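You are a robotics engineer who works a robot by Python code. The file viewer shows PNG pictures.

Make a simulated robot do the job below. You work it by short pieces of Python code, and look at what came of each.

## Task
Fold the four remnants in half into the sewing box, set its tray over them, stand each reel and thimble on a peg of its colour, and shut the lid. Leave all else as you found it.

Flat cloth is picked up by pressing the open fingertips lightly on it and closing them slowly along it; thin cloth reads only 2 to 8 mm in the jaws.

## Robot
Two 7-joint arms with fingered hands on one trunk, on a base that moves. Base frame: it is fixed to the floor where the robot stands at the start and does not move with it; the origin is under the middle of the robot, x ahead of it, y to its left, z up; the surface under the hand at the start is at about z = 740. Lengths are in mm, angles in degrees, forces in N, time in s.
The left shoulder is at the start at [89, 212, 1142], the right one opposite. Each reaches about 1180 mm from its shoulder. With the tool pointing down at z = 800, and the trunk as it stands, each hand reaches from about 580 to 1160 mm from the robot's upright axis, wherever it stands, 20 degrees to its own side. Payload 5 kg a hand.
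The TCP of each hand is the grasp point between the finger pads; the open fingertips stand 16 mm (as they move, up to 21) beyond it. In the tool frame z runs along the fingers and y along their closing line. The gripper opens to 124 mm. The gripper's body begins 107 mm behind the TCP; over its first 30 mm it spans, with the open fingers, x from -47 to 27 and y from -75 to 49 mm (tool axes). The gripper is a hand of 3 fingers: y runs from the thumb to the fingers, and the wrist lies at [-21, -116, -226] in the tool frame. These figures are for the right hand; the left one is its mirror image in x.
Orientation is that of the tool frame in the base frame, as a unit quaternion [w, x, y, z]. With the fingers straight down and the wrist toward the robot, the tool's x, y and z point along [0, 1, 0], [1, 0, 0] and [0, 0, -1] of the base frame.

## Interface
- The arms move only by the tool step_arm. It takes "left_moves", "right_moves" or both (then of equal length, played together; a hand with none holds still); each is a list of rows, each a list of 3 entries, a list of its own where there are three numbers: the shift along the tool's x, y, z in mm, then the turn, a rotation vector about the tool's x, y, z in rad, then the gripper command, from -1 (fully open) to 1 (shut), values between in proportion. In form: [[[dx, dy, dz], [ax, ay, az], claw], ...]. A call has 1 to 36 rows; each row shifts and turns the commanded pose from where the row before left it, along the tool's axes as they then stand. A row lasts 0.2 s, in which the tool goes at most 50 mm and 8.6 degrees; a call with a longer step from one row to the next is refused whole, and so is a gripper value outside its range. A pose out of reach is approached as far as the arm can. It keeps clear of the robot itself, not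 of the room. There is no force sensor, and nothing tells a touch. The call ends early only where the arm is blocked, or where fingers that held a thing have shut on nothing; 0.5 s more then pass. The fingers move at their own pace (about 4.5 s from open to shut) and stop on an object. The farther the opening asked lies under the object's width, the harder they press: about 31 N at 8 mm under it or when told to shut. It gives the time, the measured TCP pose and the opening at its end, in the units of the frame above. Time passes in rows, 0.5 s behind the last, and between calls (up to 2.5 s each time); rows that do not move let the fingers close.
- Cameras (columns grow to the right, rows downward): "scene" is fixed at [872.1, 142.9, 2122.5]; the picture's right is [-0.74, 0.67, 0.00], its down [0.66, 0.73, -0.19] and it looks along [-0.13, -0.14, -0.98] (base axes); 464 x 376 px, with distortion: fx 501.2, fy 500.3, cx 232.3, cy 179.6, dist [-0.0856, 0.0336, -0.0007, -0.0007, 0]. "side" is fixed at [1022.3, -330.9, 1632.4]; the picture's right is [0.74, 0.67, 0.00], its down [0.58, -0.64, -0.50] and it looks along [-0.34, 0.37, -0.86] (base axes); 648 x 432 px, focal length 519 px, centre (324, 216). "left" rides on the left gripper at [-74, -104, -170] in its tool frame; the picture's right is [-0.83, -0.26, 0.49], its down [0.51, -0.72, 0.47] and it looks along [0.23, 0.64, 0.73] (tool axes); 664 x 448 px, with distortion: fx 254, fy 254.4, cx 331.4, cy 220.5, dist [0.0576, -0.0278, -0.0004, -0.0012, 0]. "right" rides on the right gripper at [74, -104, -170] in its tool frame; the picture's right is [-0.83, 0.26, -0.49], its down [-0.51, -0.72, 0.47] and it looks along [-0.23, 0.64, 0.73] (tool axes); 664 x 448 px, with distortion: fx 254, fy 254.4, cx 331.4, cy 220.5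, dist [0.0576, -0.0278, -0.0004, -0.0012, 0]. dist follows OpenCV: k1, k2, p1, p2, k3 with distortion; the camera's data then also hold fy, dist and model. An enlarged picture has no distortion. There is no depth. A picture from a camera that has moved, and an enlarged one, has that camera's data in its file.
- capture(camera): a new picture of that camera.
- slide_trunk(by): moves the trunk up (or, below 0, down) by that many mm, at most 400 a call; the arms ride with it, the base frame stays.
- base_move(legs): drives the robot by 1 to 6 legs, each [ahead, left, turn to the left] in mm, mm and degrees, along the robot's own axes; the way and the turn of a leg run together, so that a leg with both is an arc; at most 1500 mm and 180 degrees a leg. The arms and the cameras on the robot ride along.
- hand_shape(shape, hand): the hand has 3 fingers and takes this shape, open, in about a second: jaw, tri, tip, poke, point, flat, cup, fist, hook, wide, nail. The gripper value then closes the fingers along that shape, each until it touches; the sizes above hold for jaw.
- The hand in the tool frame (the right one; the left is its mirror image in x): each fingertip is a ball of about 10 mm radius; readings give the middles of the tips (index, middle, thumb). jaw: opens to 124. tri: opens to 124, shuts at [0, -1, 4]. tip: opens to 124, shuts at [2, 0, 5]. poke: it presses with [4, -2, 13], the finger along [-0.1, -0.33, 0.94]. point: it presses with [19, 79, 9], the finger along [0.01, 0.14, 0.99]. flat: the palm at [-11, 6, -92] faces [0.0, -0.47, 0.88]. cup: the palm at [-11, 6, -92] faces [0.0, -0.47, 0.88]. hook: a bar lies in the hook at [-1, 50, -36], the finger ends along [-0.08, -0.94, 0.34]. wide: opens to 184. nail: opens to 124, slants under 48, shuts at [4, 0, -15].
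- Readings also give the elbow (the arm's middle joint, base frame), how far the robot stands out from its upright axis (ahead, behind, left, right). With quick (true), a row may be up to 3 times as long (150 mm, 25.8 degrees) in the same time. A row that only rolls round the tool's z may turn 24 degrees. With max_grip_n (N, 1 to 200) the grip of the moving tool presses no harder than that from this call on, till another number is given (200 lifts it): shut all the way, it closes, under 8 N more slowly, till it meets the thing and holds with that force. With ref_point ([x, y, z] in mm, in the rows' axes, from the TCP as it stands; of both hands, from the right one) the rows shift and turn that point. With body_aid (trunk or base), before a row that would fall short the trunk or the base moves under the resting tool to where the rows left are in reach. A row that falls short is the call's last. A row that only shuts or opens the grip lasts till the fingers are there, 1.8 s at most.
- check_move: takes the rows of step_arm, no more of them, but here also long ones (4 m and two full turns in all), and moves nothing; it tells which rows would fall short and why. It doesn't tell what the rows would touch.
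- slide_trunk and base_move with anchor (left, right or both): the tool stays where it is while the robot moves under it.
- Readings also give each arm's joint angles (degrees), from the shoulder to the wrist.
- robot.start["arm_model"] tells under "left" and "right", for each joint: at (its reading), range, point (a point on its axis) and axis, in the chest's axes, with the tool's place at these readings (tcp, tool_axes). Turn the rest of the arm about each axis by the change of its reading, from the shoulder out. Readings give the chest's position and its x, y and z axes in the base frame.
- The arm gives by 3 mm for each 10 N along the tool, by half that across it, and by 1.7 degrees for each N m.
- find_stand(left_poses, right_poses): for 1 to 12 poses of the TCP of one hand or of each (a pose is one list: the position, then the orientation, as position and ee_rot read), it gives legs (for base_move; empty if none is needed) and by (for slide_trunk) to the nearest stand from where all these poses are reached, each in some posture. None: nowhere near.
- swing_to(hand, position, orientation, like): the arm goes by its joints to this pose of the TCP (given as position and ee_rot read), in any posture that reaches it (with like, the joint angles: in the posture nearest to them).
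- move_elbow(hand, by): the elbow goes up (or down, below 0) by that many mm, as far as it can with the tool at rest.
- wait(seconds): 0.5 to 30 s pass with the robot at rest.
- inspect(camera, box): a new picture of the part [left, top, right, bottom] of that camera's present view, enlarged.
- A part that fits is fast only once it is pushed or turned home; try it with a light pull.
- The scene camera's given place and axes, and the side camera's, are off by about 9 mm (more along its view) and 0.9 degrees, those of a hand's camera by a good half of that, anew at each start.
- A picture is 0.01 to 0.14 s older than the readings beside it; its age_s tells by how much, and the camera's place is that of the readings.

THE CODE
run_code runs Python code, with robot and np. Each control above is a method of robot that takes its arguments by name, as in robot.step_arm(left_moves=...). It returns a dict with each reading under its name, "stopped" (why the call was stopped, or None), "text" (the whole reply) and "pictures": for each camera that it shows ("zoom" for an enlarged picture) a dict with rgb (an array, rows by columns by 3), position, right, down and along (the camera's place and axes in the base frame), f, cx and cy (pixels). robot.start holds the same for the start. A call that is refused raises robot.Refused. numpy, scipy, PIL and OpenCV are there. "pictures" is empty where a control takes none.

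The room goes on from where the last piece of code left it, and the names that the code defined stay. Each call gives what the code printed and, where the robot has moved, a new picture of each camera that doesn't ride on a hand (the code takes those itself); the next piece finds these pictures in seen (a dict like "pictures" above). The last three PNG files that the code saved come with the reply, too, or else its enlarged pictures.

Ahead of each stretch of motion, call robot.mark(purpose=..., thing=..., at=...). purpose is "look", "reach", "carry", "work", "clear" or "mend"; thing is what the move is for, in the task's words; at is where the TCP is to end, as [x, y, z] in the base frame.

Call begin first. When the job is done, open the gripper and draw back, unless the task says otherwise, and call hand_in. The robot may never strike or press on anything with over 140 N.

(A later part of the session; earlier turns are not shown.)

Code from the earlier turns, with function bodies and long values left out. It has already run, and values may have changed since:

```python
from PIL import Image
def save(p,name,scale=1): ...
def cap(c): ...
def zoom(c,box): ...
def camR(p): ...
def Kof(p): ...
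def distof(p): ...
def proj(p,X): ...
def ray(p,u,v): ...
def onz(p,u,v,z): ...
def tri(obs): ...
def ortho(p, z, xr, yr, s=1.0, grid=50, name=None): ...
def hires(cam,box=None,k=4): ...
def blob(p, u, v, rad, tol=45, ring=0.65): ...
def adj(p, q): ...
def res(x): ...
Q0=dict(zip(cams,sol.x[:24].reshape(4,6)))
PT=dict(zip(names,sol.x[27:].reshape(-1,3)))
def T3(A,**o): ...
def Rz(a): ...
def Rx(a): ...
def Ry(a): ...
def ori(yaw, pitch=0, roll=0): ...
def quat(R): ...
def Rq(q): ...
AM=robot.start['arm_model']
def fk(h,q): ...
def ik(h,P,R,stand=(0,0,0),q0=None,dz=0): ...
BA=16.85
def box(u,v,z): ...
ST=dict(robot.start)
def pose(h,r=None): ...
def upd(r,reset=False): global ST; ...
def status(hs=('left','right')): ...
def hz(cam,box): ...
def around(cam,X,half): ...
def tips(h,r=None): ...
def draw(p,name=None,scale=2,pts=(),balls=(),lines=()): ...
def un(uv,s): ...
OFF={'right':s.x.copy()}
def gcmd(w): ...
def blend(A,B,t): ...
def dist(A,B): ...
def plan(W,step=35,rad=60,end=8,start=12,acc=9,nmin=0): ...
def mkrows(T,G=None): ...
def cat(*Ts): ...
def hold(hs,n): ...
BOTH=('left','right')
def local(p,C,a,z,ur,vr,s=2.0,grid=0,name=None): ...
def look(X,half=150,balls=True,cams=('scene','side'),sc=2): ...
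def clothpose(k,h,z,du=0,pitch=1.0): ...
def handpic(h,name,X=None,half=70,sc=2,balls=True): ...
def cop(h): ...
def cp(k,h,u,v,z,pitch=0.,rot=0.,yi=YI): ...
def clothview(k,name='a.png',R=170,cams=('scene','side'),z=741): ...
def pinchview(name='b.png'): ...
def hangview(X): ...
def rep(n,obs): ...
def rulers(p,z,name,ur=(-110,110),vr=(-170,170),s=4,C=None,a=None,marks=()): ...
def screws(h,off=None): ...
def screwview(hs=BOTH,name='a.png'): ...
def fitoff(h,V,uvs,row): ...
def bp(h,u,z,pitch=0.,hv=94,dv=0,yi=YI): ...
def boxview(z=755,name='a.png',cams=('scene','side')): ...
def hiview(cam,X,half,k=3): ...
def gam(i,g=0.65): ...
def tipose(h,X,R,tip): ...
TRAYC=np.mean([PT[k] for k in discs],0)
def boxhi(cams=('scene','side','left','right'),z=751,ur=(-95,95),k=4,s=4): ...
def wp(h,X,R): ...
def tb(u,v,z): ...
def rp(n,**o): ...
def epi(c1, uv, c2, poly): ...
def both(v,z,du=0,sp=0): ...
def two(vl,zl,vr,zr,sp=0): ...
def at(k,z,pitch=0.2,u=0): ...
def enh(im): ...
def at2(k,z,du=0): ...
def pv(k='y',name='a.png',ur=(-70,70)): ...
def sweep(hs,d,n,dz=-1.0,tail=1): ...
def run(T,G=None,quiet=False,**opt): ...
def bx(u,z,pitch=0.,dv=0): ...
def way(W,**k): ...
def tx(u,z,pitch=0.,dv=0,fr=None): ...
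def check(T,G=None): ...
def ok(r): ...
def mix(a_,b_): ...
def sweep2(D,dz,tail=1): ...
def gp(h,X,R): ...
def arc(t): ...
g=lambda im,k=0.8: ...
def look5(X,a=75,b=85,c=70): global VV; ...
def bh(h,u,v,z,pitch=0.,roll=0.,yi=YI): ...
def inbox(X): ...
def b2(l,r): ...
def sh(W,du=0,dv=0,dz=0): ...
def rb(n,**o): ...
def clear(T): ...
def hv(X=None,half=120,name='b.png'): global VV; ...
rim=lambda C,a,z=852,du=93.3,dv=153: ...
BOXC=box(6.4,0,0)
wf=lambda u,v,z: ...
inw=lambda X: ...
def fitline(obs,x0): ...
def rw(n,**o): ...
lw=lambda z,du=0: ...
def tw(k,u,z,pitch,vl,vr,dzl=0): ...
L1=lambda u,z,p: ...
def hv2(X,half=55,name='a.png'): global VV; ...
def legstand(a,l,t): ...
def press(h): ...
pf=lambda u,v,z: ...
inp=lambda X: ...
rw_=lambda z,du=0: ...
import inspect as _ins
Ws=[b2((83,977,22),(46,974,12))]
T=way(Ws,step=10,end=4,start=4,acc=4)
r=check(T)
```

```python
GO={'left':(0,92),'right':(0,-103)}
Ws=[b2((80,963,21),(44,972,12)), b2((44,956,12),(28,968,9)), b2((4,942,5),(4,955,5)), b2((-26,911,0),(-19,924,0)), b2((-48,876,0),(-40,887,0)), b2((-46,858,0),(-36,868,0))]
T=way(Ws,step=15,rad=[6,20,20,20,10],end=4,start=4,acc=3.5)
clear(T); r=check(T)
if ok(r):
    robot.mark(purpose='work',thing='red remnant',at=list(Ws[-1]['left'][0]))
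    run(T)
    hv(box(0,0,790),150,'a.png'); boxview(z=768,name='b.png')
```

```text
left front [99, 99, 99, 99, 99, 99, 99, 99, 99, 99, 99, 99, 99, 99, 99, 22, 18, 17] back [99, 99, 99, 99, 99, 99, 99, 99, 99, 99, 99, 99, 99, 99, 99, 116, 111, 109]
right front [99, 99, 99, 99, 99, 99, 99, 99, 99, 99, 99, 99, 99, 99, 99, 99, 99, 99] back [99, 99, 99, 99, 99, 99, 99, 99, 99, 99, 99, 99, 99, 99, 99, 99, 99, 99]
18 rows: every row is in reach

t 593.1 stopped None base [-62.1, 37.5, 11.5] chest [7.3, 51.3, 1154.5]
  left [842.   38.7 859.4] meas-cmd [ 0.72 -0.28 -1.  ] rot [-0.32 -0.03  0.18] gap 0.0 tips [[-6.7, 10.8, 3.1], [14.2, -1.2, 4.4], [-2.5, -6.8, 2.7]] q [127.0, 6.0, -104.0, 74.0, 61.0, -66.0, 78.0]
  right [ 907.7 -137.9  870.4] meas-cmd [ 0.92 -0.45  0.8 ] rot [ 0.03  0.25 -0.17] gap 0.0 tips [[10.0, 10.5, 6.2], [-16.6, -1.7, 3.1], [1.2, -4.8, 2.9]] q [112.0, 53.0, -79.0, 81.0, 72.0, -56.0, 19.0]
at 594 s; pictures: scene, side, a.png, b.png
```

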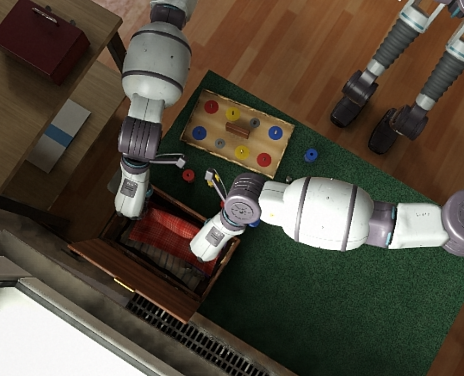

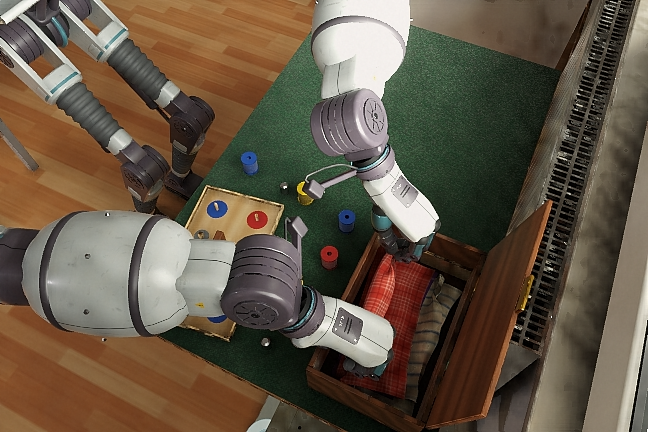

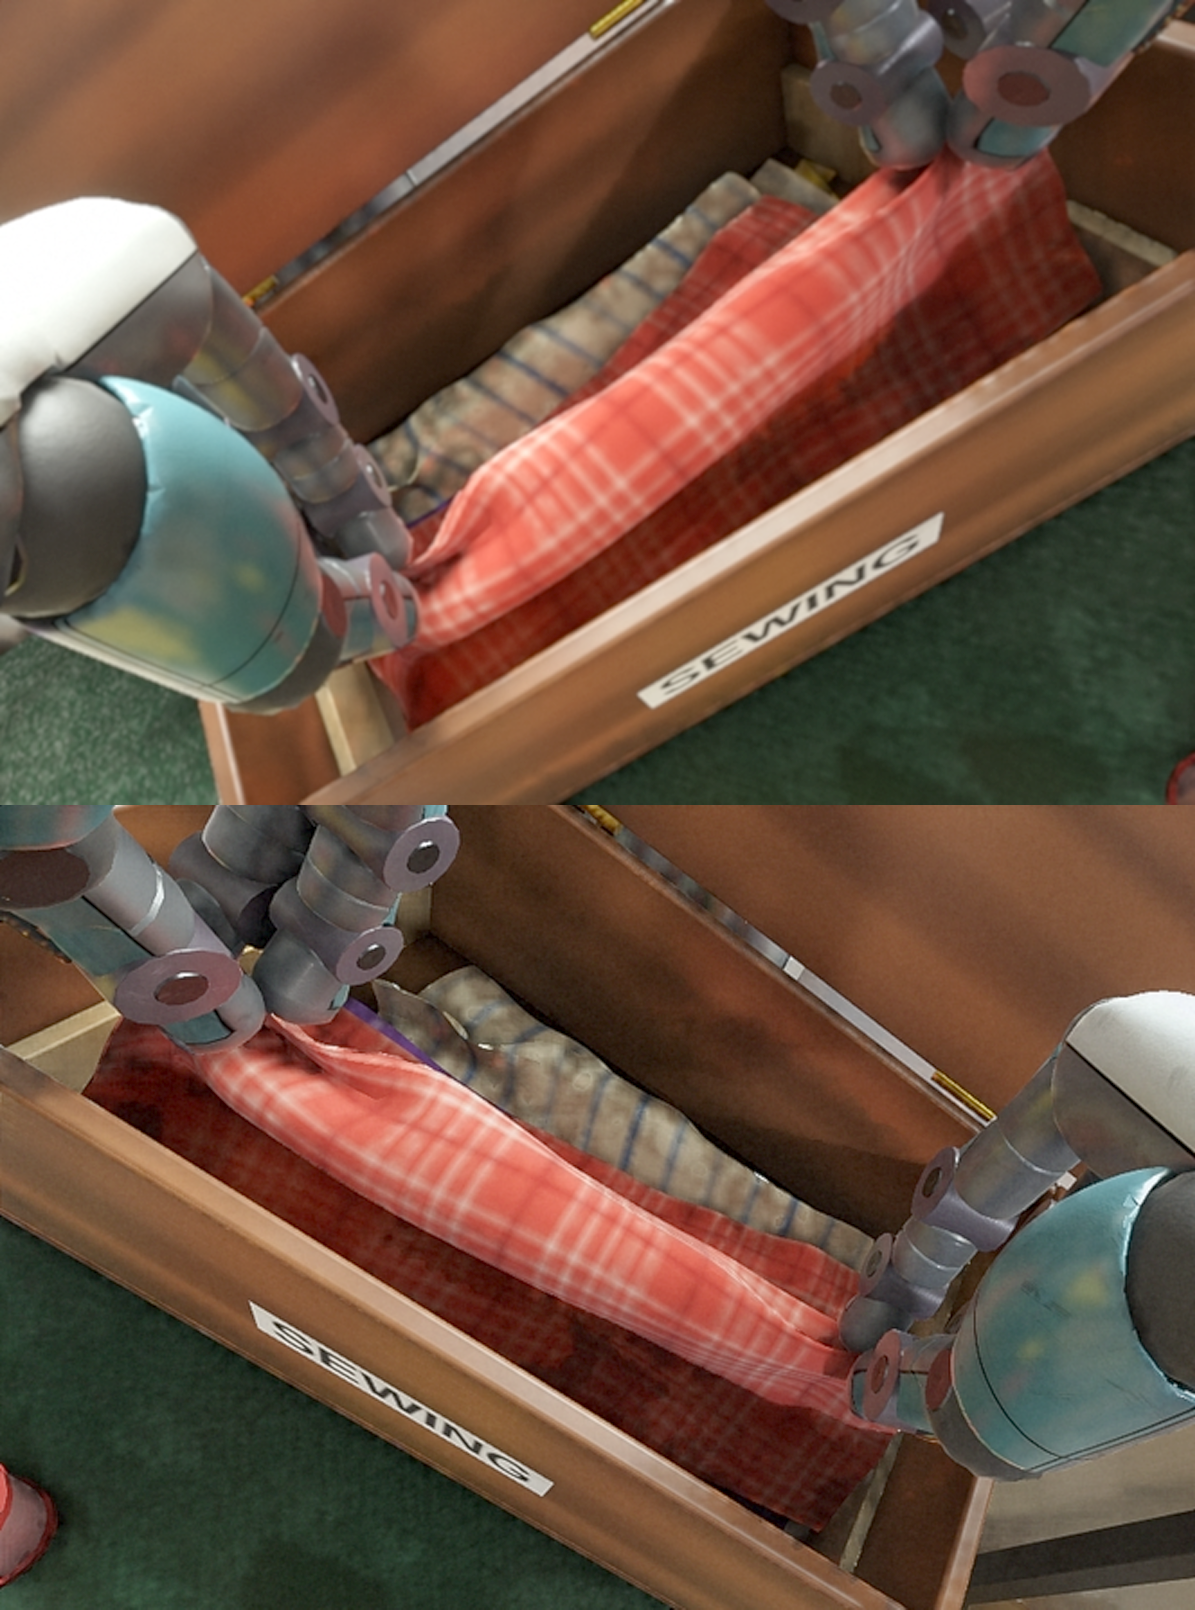

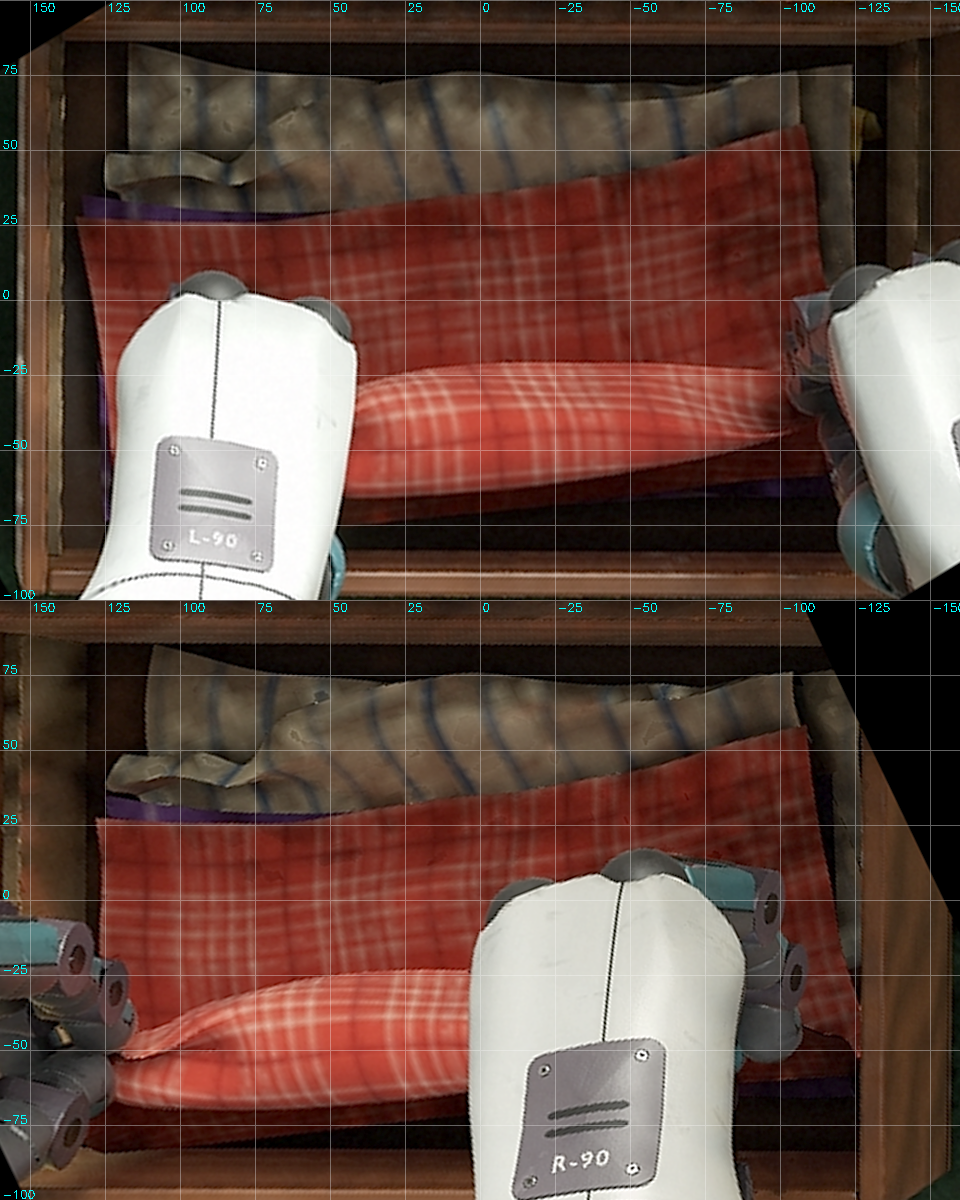

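```python
W0=[b2((-24,832,0),(-10,841,3))]
GO={'left':(0,97),'right':(0,-98)}
Ws=W0+[b2((-6,812,0),(15,817,9)), b2((0,792,2),(25,794,13))]
T=way(Ws,step=13,rad=15,end=4,start=4,acc=3.5)
clear(T); r=check(T)
if ok(r):
    robot.mark(purpose='work',thing='red remnant',at=list(Ws[-1]['left'][0]))
    run(T)
    hv(box(0,0,790),150,'a.png'); boxview(z=772,name='b.png')
```

```text
left front [18, 19, 21, 21, 24, 28, 29, 29, 25, 25, 23] back [107, 101, 91, 78, 65, 55, 47, 40, 37, 36, 35]
right front [35, 35, 40, 39, 40, 43, 44, 40, 33, 32, 32] back [103, 93, 84, 72, 58, 45, 36, 30, 25, 23, 22]
11 rows: every row is in reach

t 599.5 stopped None base [-62.1, 37.5, 11.5] chest [7.4, 51.4, 1153.6]
  left [885.2  56.7 794.2] meas-cmd [ 1.34 -0.4  -0.2 ] rot [0.11 0.22 0.03] gap 0.0 tips [[-6.7, 10.8, 3.1], [14.2, -1.2, 4.4], [-2.5, -6.8, 2.7]] q [123.0, 4.0, -107.0, 65.0, 58.0, -60.0, 76.0]
  right [ 964.4 -115.7  797. ] meas-cmd [ 0.69 -0.72  1.4 ] rot [-0.12 -0.12  0.04] gap 0.0 tips [[10.0, 10.5, 6.2], [-16.6, -1.7, 3.1], [1.2, -4.8, 2.9]] q [105.0, 50.0, -79.0, 75.0, 62.0, -36.0, 23.0]
at 600 s; pictures: scene, side, a.png, b.png
```

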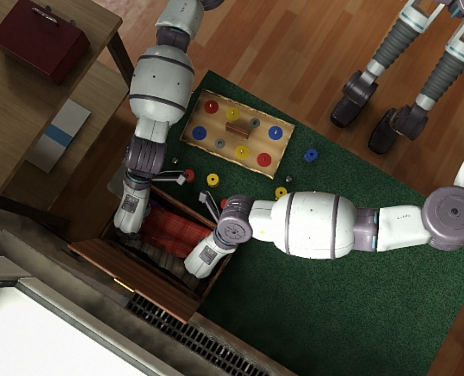

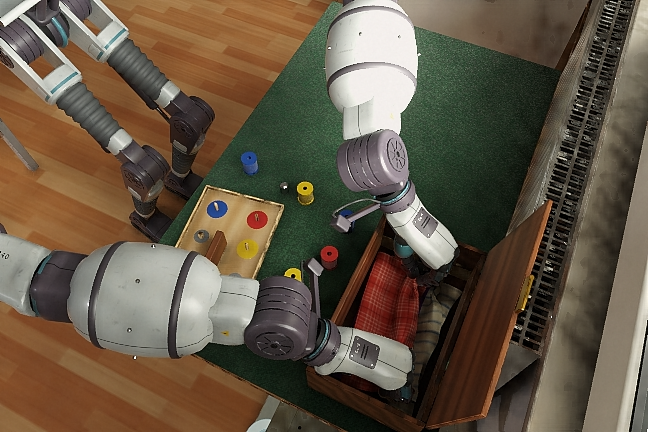

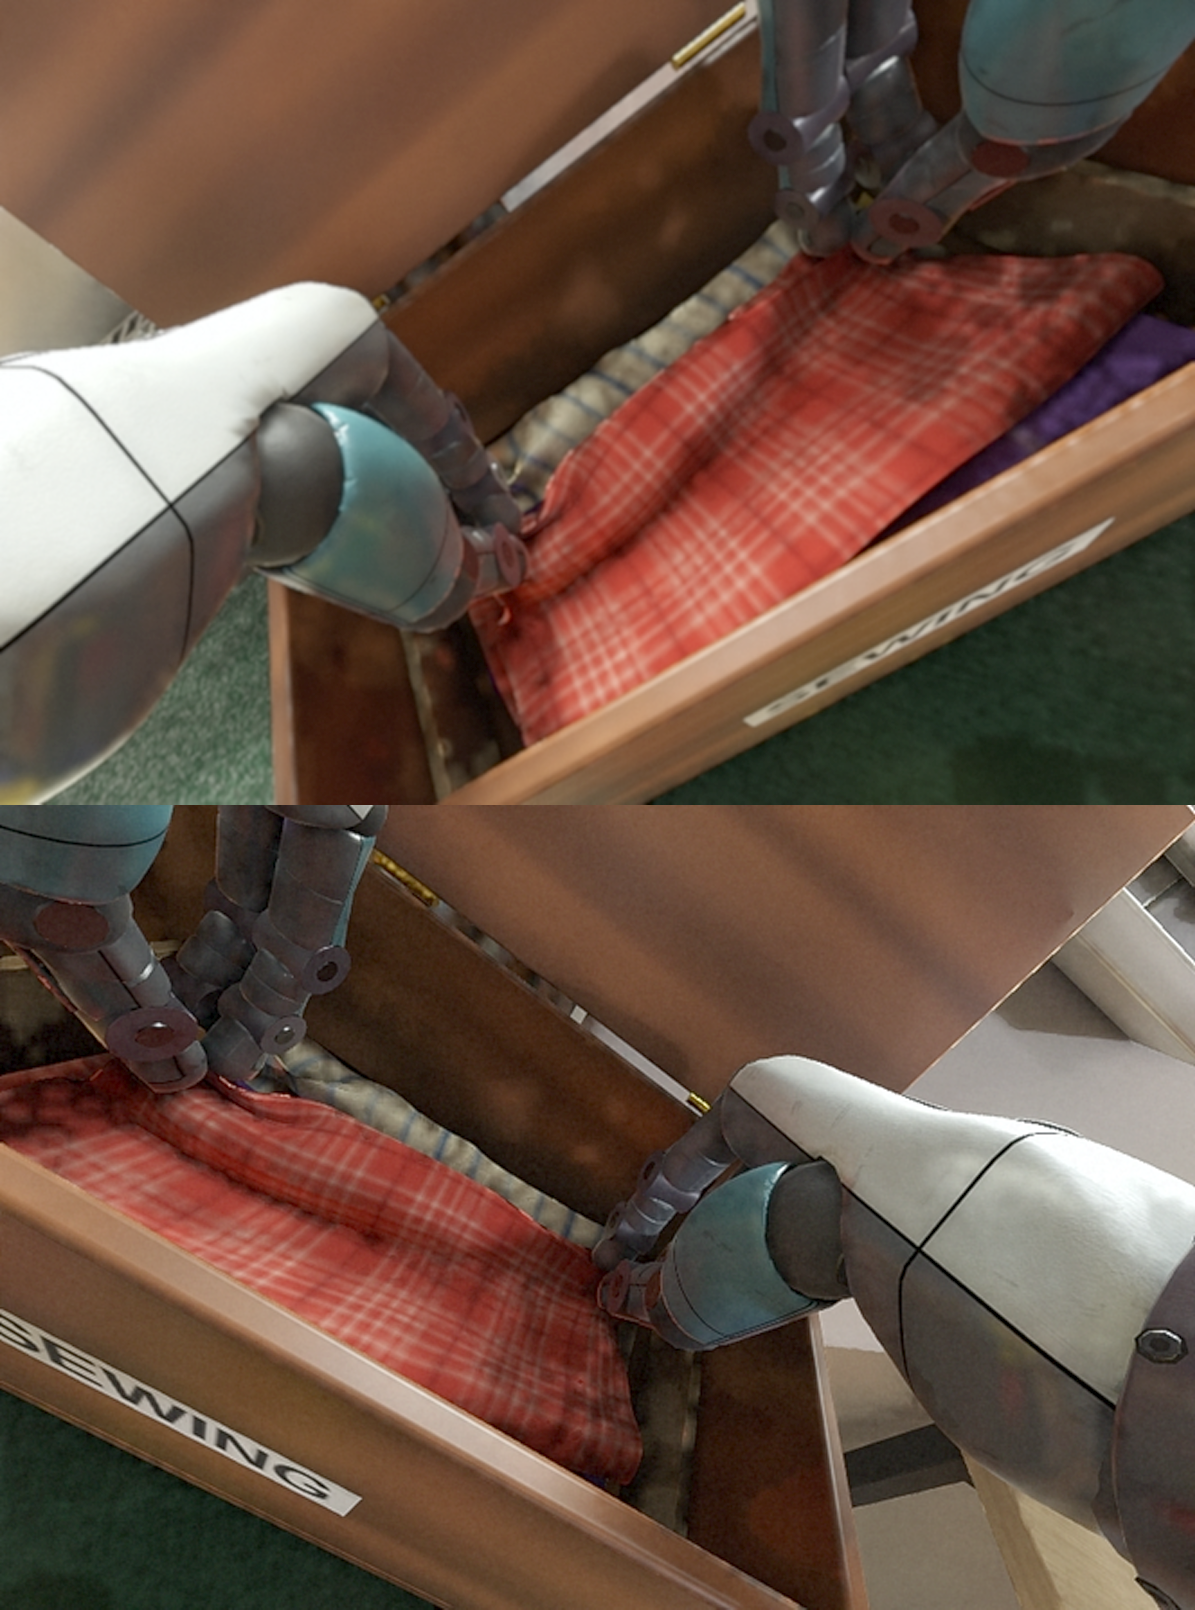

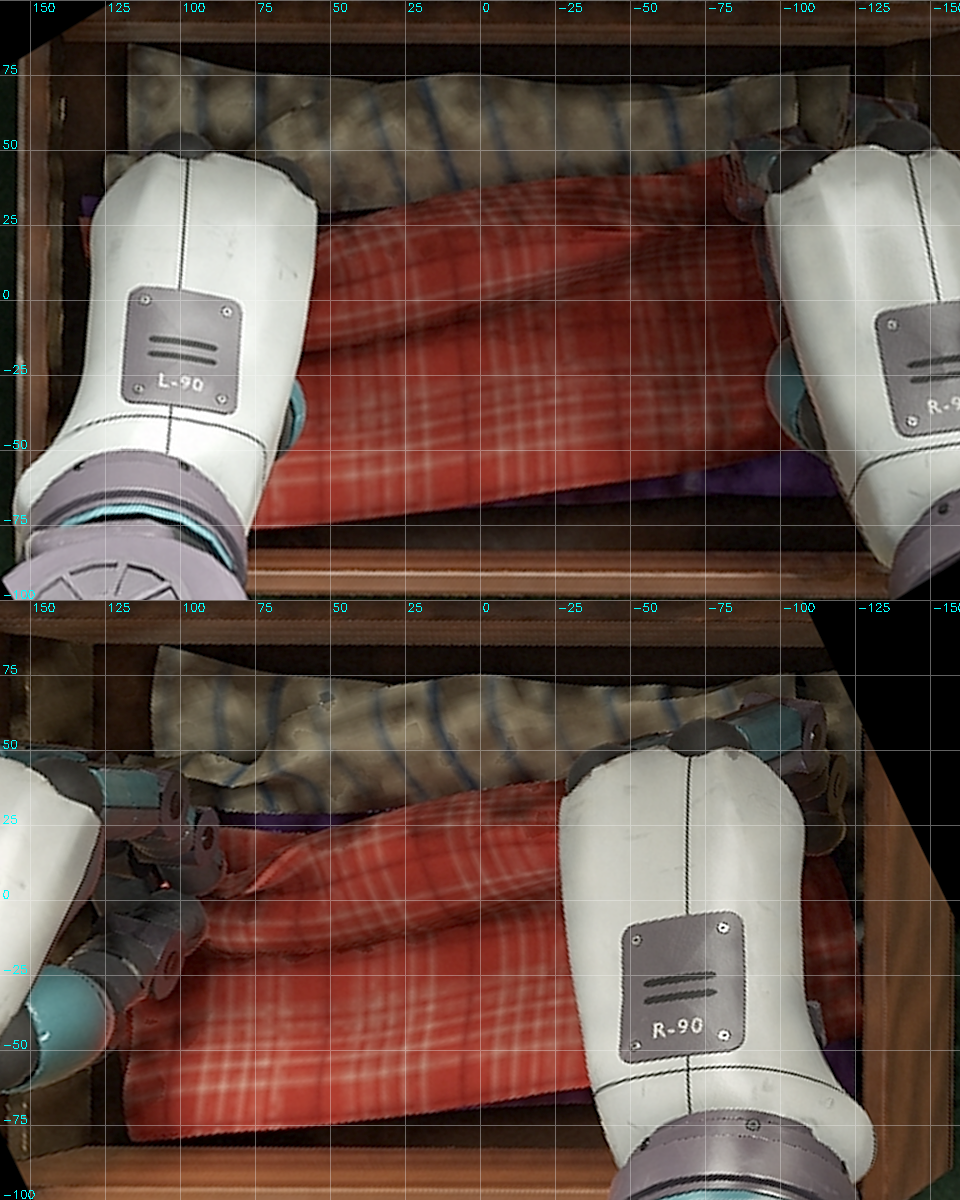

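```python
robot.mark(purpose='clear',thing='red remnant',at=list(b2((0,900,2),(15,900,10))['left'][0]))
run(hold(BOTH,2),{h:gcmd(18) for h in BOTH})
T=way([b2((-1,830,2),(22,832,12))],step=14,end=8,start=4,acc=5)
run(T)
hv(box(0,0,790),150,'a.png'); boxview(z=772,name='b.png')
```

```text
t 601.0 stopped None base [-62.1, 37.5, 11.5] chest [7.6, 51.4, 1153.5]
  left [885.1  56.8 793.7] meas-cmd [ 1.24 -0.3  -0.7 ] rot [0.11 0.22 0.03] gap 17.4 tips [[-9.6, 18.3, 5.0], [15.9, 17.7, 5.3], [-0.1, -20.0, 4.2]] q [123.0, 4.0, -107.0, 65.0, 58.0, -60.0, 76.0]
  right [ 964.4 -115.6  796.5] meas-cmd [ 0.69 -0.62  0.9 ] rot [-0.19 -0.21  0.03] gap 18.2 tips [[8.3, 17.9, 4.9], [-16.8, 18.1, 4.4], [-0.4, -20.3, 4.0]] q [105.0, 50.0, -79.0, 76.0, 62.0, -36.0, 23.0]
t 602.5 stopped None base [-62.1, 37.5, 11.5] chest [7.5, 51.4, 1153.9]
  left [883.9  57.  831.8] meas-cmd [ 1.    0.19 -0.6 ] rot [0.11 0.22 0.03] gap 17.4 tips [[-9.1, 18.3, 5.0], [15.9, 17.7, 5.3], [-0.1, -20.0, 4.2]] q [125.0, 4.0, -105.0, 66.0, 60.0, -62.0, 74.0]
  right [ 961.4 -115.6  834.6] meas-cmd [0.56 0.25 1.  ] rot [-0.15 -0.2   0.  ] gap 17.7 tips [[8.0, 17.9, 4.7], [-16.8, 18.1, 4.4], [-0.4, -20.3, 4.0]] q [107.0, 51.0, -78.0, 77.0, 64.0, -40.0, 22.0]
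at 602 s; pictures: scene, side, a.png, b.png
```

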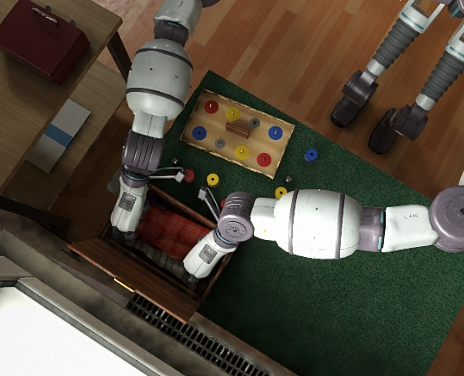

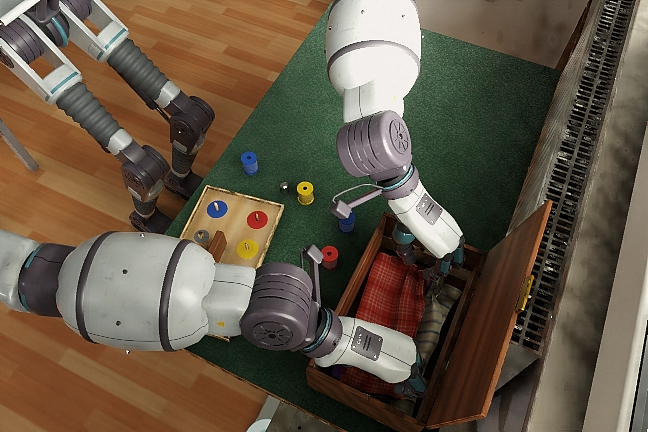

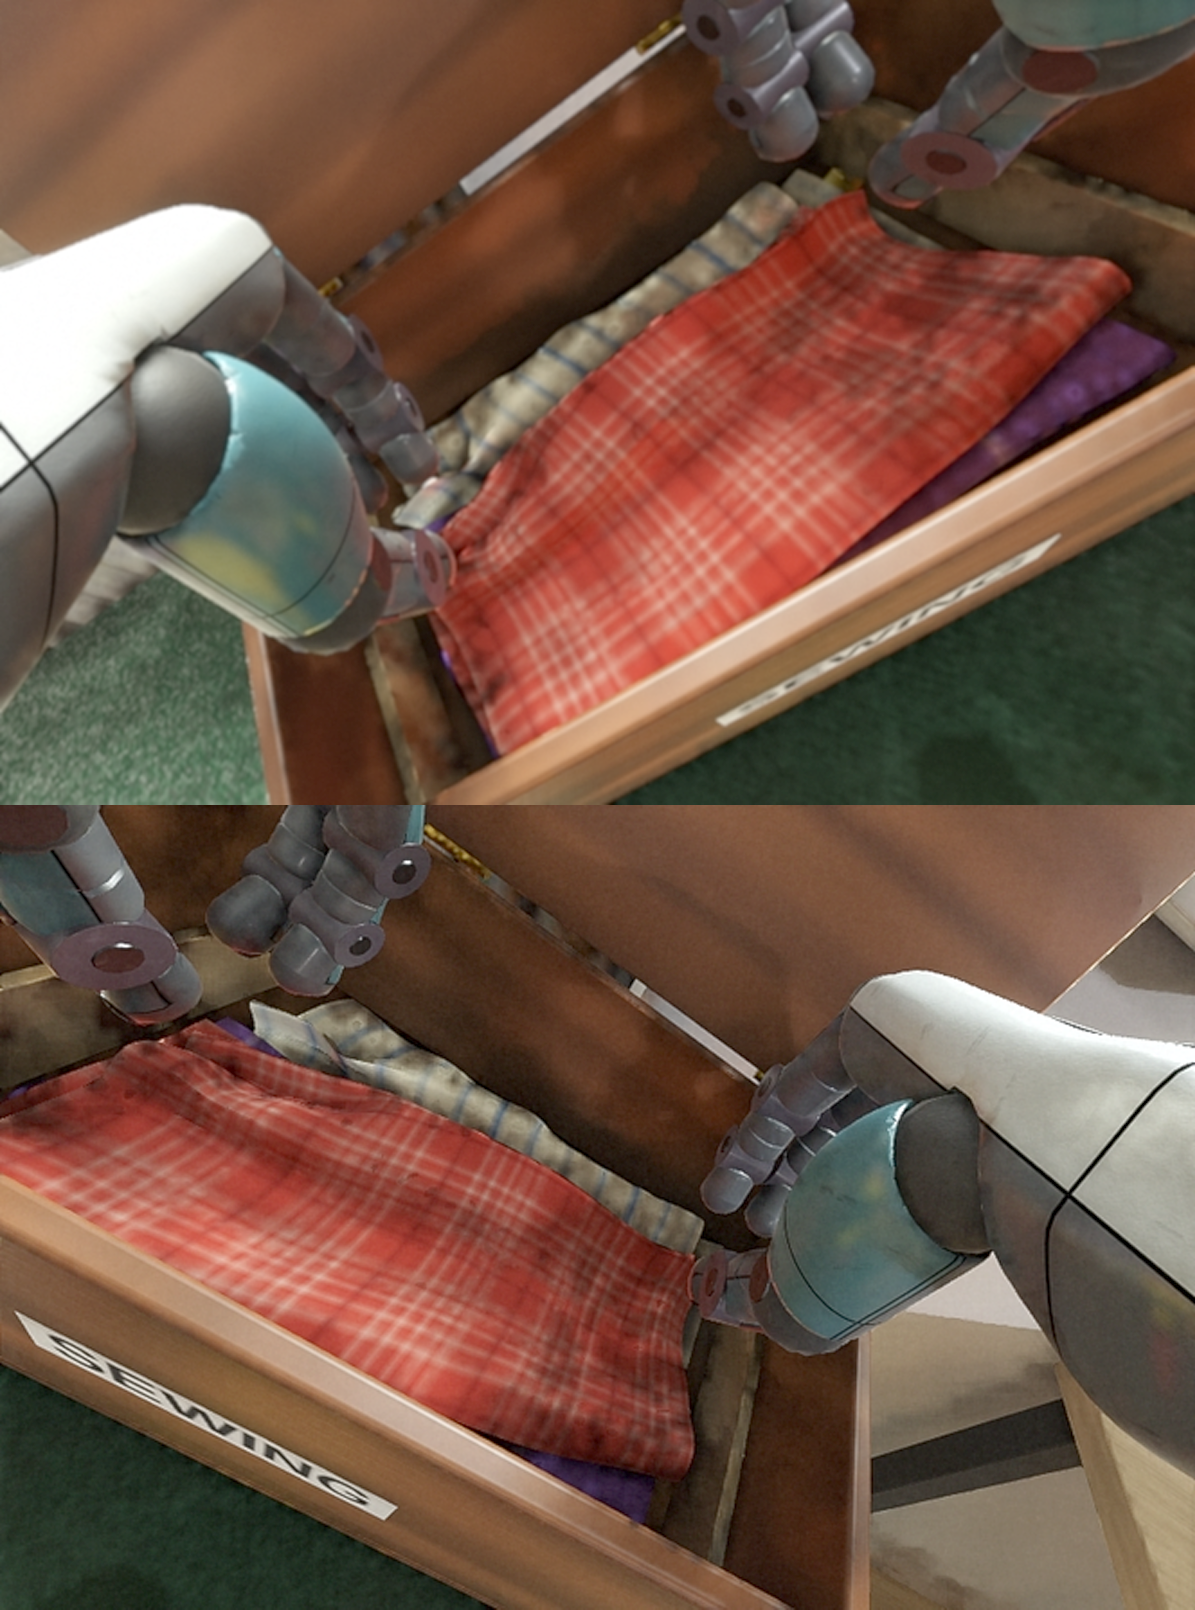

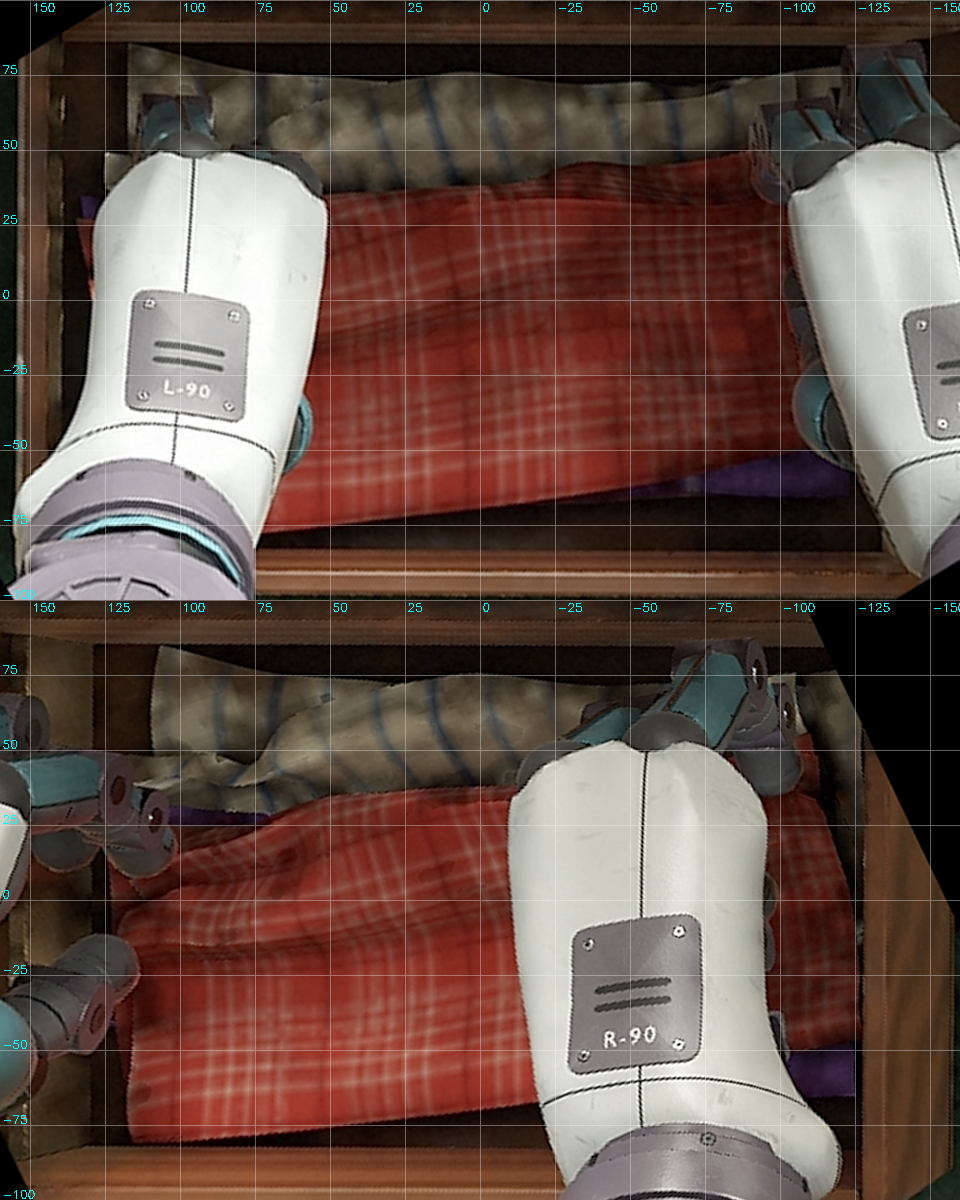

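```python
print(Q0)
TA=25.5
ps=around('scene',TRAYC,130)
im=local(ps,np.r_[TRAYC[:2],0],TA,753,(-100,100),(-160,160),4,grid=None) if 'grid' in _ins.signature(local).parameters else None
Image.fromarray(im).save('a.png')
for k in PT:
    if k[0] in 'dt' or k.startswith('handle') or k.startswith('peg'): print(k,Rz(TA).T@(PT[k]-np.r_[TRAYC[:2],0]))
```

```text
{'scene': array([ 0.76, -7.35,  2.36,  0.24,  0.4 , -0.54]), 'side': array([ 0.35, -0.22, -0.22,  0.46, -0.51, -0.33]), 'right': array([ 1.  , -1.18,  1.47, -0.37,  0.15, -0.12]), 'left': array([-0.84,  0.91,  0.74,  0.02,  0.37,  0.18])}
t_nl [-83.33 142.98 753.49]
t_fl [ 83.91 143.68 751.83]
t_fr [  84.52 -143.24  752.03]
t_nr [ -83.   -141.97  755.43]
dR_n [-42.69 -99.61 745.88]
dY_n [-47.79 -33.83 745.88]
dG_n [-47.8   33.81 745.88]
dB_n [-42.96  99.55 745.88]
dB_f [ 42.93 -99.6  745.88]
dG_f [ 47.91 -33.92 745.87]
dY_f [ 47.63  33.9  745.88]
dR_f [ 42.76  99.71 745.87]
handle_fl [  8.52  36.55 782.85]
handle_fr [  8.63 -32.63 780.87]
handle_nr [ -4.09 -33.27 788.01]
handle_nl [ -4.86  35.43 785.89]
peg_dR_f [ 43.36  99.64 769.25]
peg_dY_f [ 48.26  33.96 768.17]
peg_dG_f [ 48.7  -33.26 757.  ]
peg_dB_n [-42.89  99.82 766.99]
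at 602 s; pictures: a.png
```

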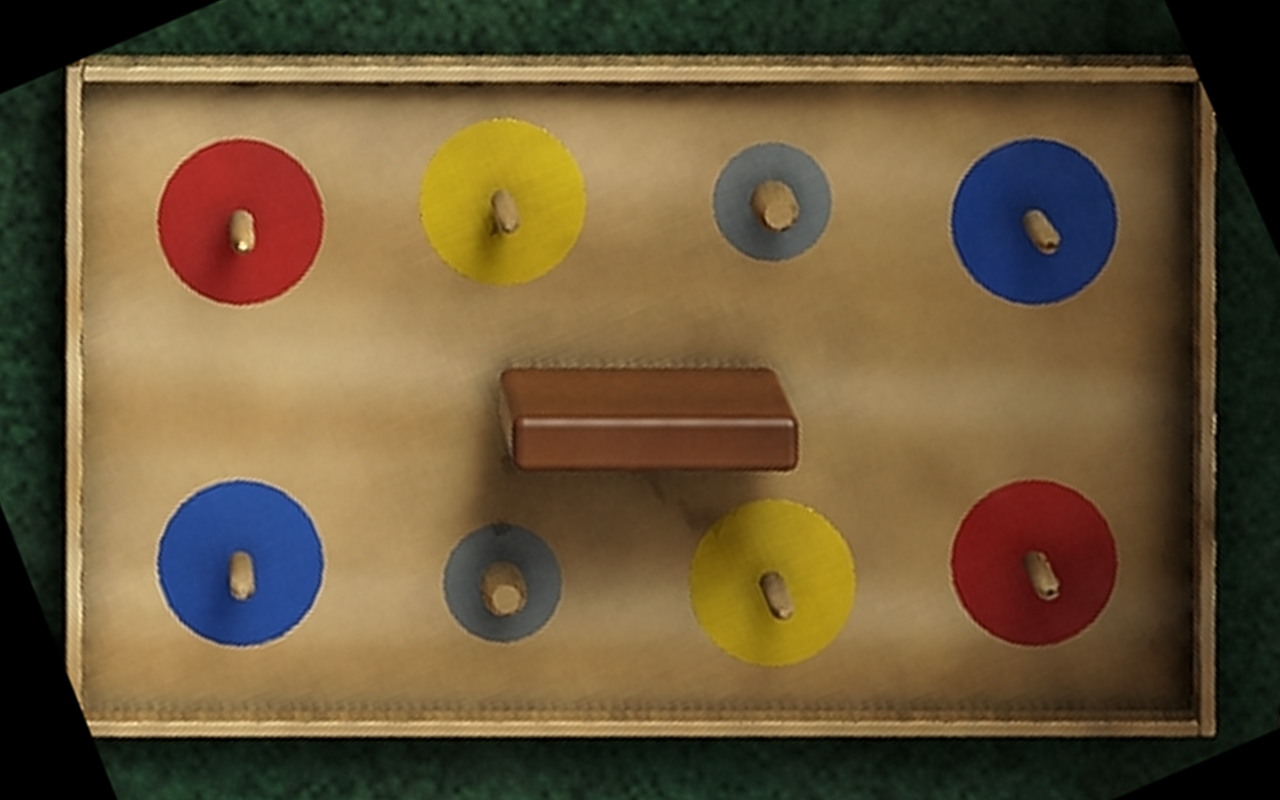

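```python
TA=25.5
def trayp(u,v,z): return np.r_[TRAYC[:2],0]+Rz(TA)@[u,v,z]
st=tuple(ST['robot x, y, heading'])
for nm,h,P,R in [('handle','right',trayp(0,2,779),ori(TA)),('lift','right',trayp(0,2,910),ori(TA)),('over','right',box(0,2,910),ori(BA)),('in','right',box(0,2,829),ori(BA)),('park','left',box(-120,300,960),ori(BA-25,10))]:
    q,e,m,_=ik(h,P,R,st,q0=ST[h+'_joint angles']); print(nm,np.round(q),round(e,1),round(m,1))
print(AM['right']['range'],AM['left']['range'])
GO={'left':(0,97),'right':(0,-98)}
Wr=[bh('right',15,-98,905,8),wp('right',box(-150,-60,915),ori(BA+5,3)),wp('right',trayp(0,2,880),ori(TA)),wp('right',trayp(0,2,826),ori(TA))]
Wl=[bh('left',-3,97,905,2),wp('left',box(-60,200,950),ori(BA-15,6)),wp('left',box(-115,290,960),ori(BA-24,10)),wp('left',box(-120,300,960),ori(BA-25,10))]
T=plan({'left':Wl,'right':Wr},step=38,rad=[35,70,35],end=6,start=10)
r=check(T)
for P,R in T['right']: print(inbox(P+OFF['right']).round(),end=' ')
```

```text
handle [ 94.  81. -79. 132.  46. -53.  50.] 0.0 11.9
lift [107.  83. -73. 135.  64. -63.  44.] 0.0 8.8
over [115.  45. -77.  82.  63. -64.  34.] 0.0 50.5
in [109.  44. -77.  81.  59. -59.  36.] 0.0 55.8
park [123.  41. -87. 111.  52. -65.  59.] 0.0 32.6
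[[-66.0, 170.0], [-23.0, 147.0], [-147.0, 147.0], [2.0, 144.0], [-164.0, 164.0], [-115.0, 115.0], [-172.0, 172.0]] [[-66.0, 170.0], [-23.0, 147.0], [-147.0, 147.0], [2.0, 144.0], [-164.0, 164.0], [-115.0, 115.0], [-172.0, 172.0]]
18 rows: every row is in reach

[ 21. -98. 841.] [ 20. -98. 857.] [ 16. -98. 881.] [ -4. -94. 904.] [-39. -86. 908.] [-73. -78. 910.] [-108.  -70.  912.] [-143.  -61.  911.] [-178.  -53.  909.] [-213.  -45.  904.] [-247.  -37.  898.] [-282.  -29.  892.] [-314.  -21.  887.] [-340.  -15.  878.] [-352.  -12.  860.] [-354.  -12.  843.] [-354.  -12.  832.] [-354.  -12.  826.]
at 602 s; pictures: scene, side
```

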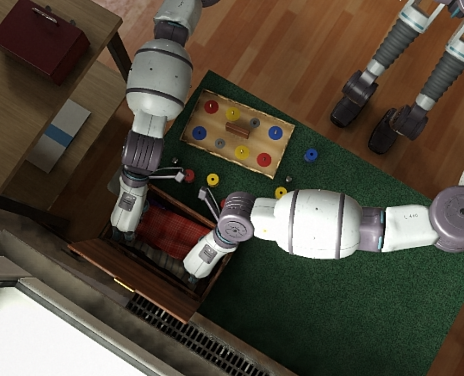

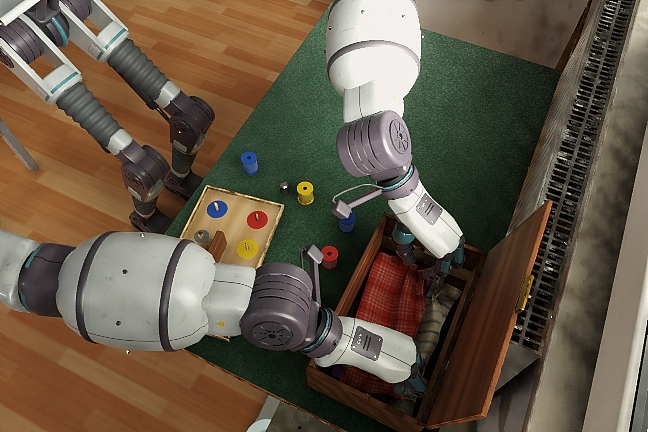

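```python
robot.mark(purpose='reach',thing='tray',at=list(Wr[-1][0]))
G={'right':[gcmd(18)]*4+[gcmd(34)],'left':[gcmd(18)]*4+[gcmd(44)]}
run(T,G)
cor=np.array([box(u,v,z) for u in(-100,100) for v in(-160,160) for z in(745,855)])
HB={n:hiview(n,cor,0,5) for n in('scene','side')}
Image.fromarray(np.vstack([gam(local(HB[n],BOXC,BA,852,(-105,105),(-165,165),3.6)) for n in HB])).save('a.png')
Image.fromarray(np.vstack([gam(local(HB[n],BOXC,BA,775,(-105,105),(-165,165),3.6,grid=25)) for n in HB])).save('b.png')
p=around('right',trayp(0,0,785),70); draw(p,'c.png',1.6,lines=[[trayp(u,v,791) for u,v in[(-6.2,-34.5),(-6.2,34.5),(6.2,34.5),(6.2,-34.5),(-6.2,-34.5)]]],balls=[(x+OFF['right'],10) for x in tips('right')])
```

```text
t 606.5 stopped None base [-62.1, 37.5, 11.5] chest [7.7, 51.4, 1153.4]
  left [711.5 216.7 961.9] meas-cmd [ 1.33  0.1  -0.5 ] rot [-0.01 -0.01 -0.07] gap 42.6 tips [[-8.7, 32.0, 4.9], [16.0, 32.2, 5.8], [0.1, -33.0, 4.0]] q [137.0, 40.0, -104.0, 111.0, 55.0, -55.0, 67.0]
  right [ 576.6 -142.9  828.5] meas-cmd [ 0.54 -0.4   0.9 ] rot [-0.26  0.03 -0.08] gap 33.0 tips [[8.2, 26.2, 5.1], [-16.0, 27.7, 4.9], [0.0, -28.6, 3.9]] q [102.0, 81.0, -81.0, 134.0, 53.0, -57.0, 48.0]
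at 606 s; pictures: scene, side, a.png, b.png, c.png
```

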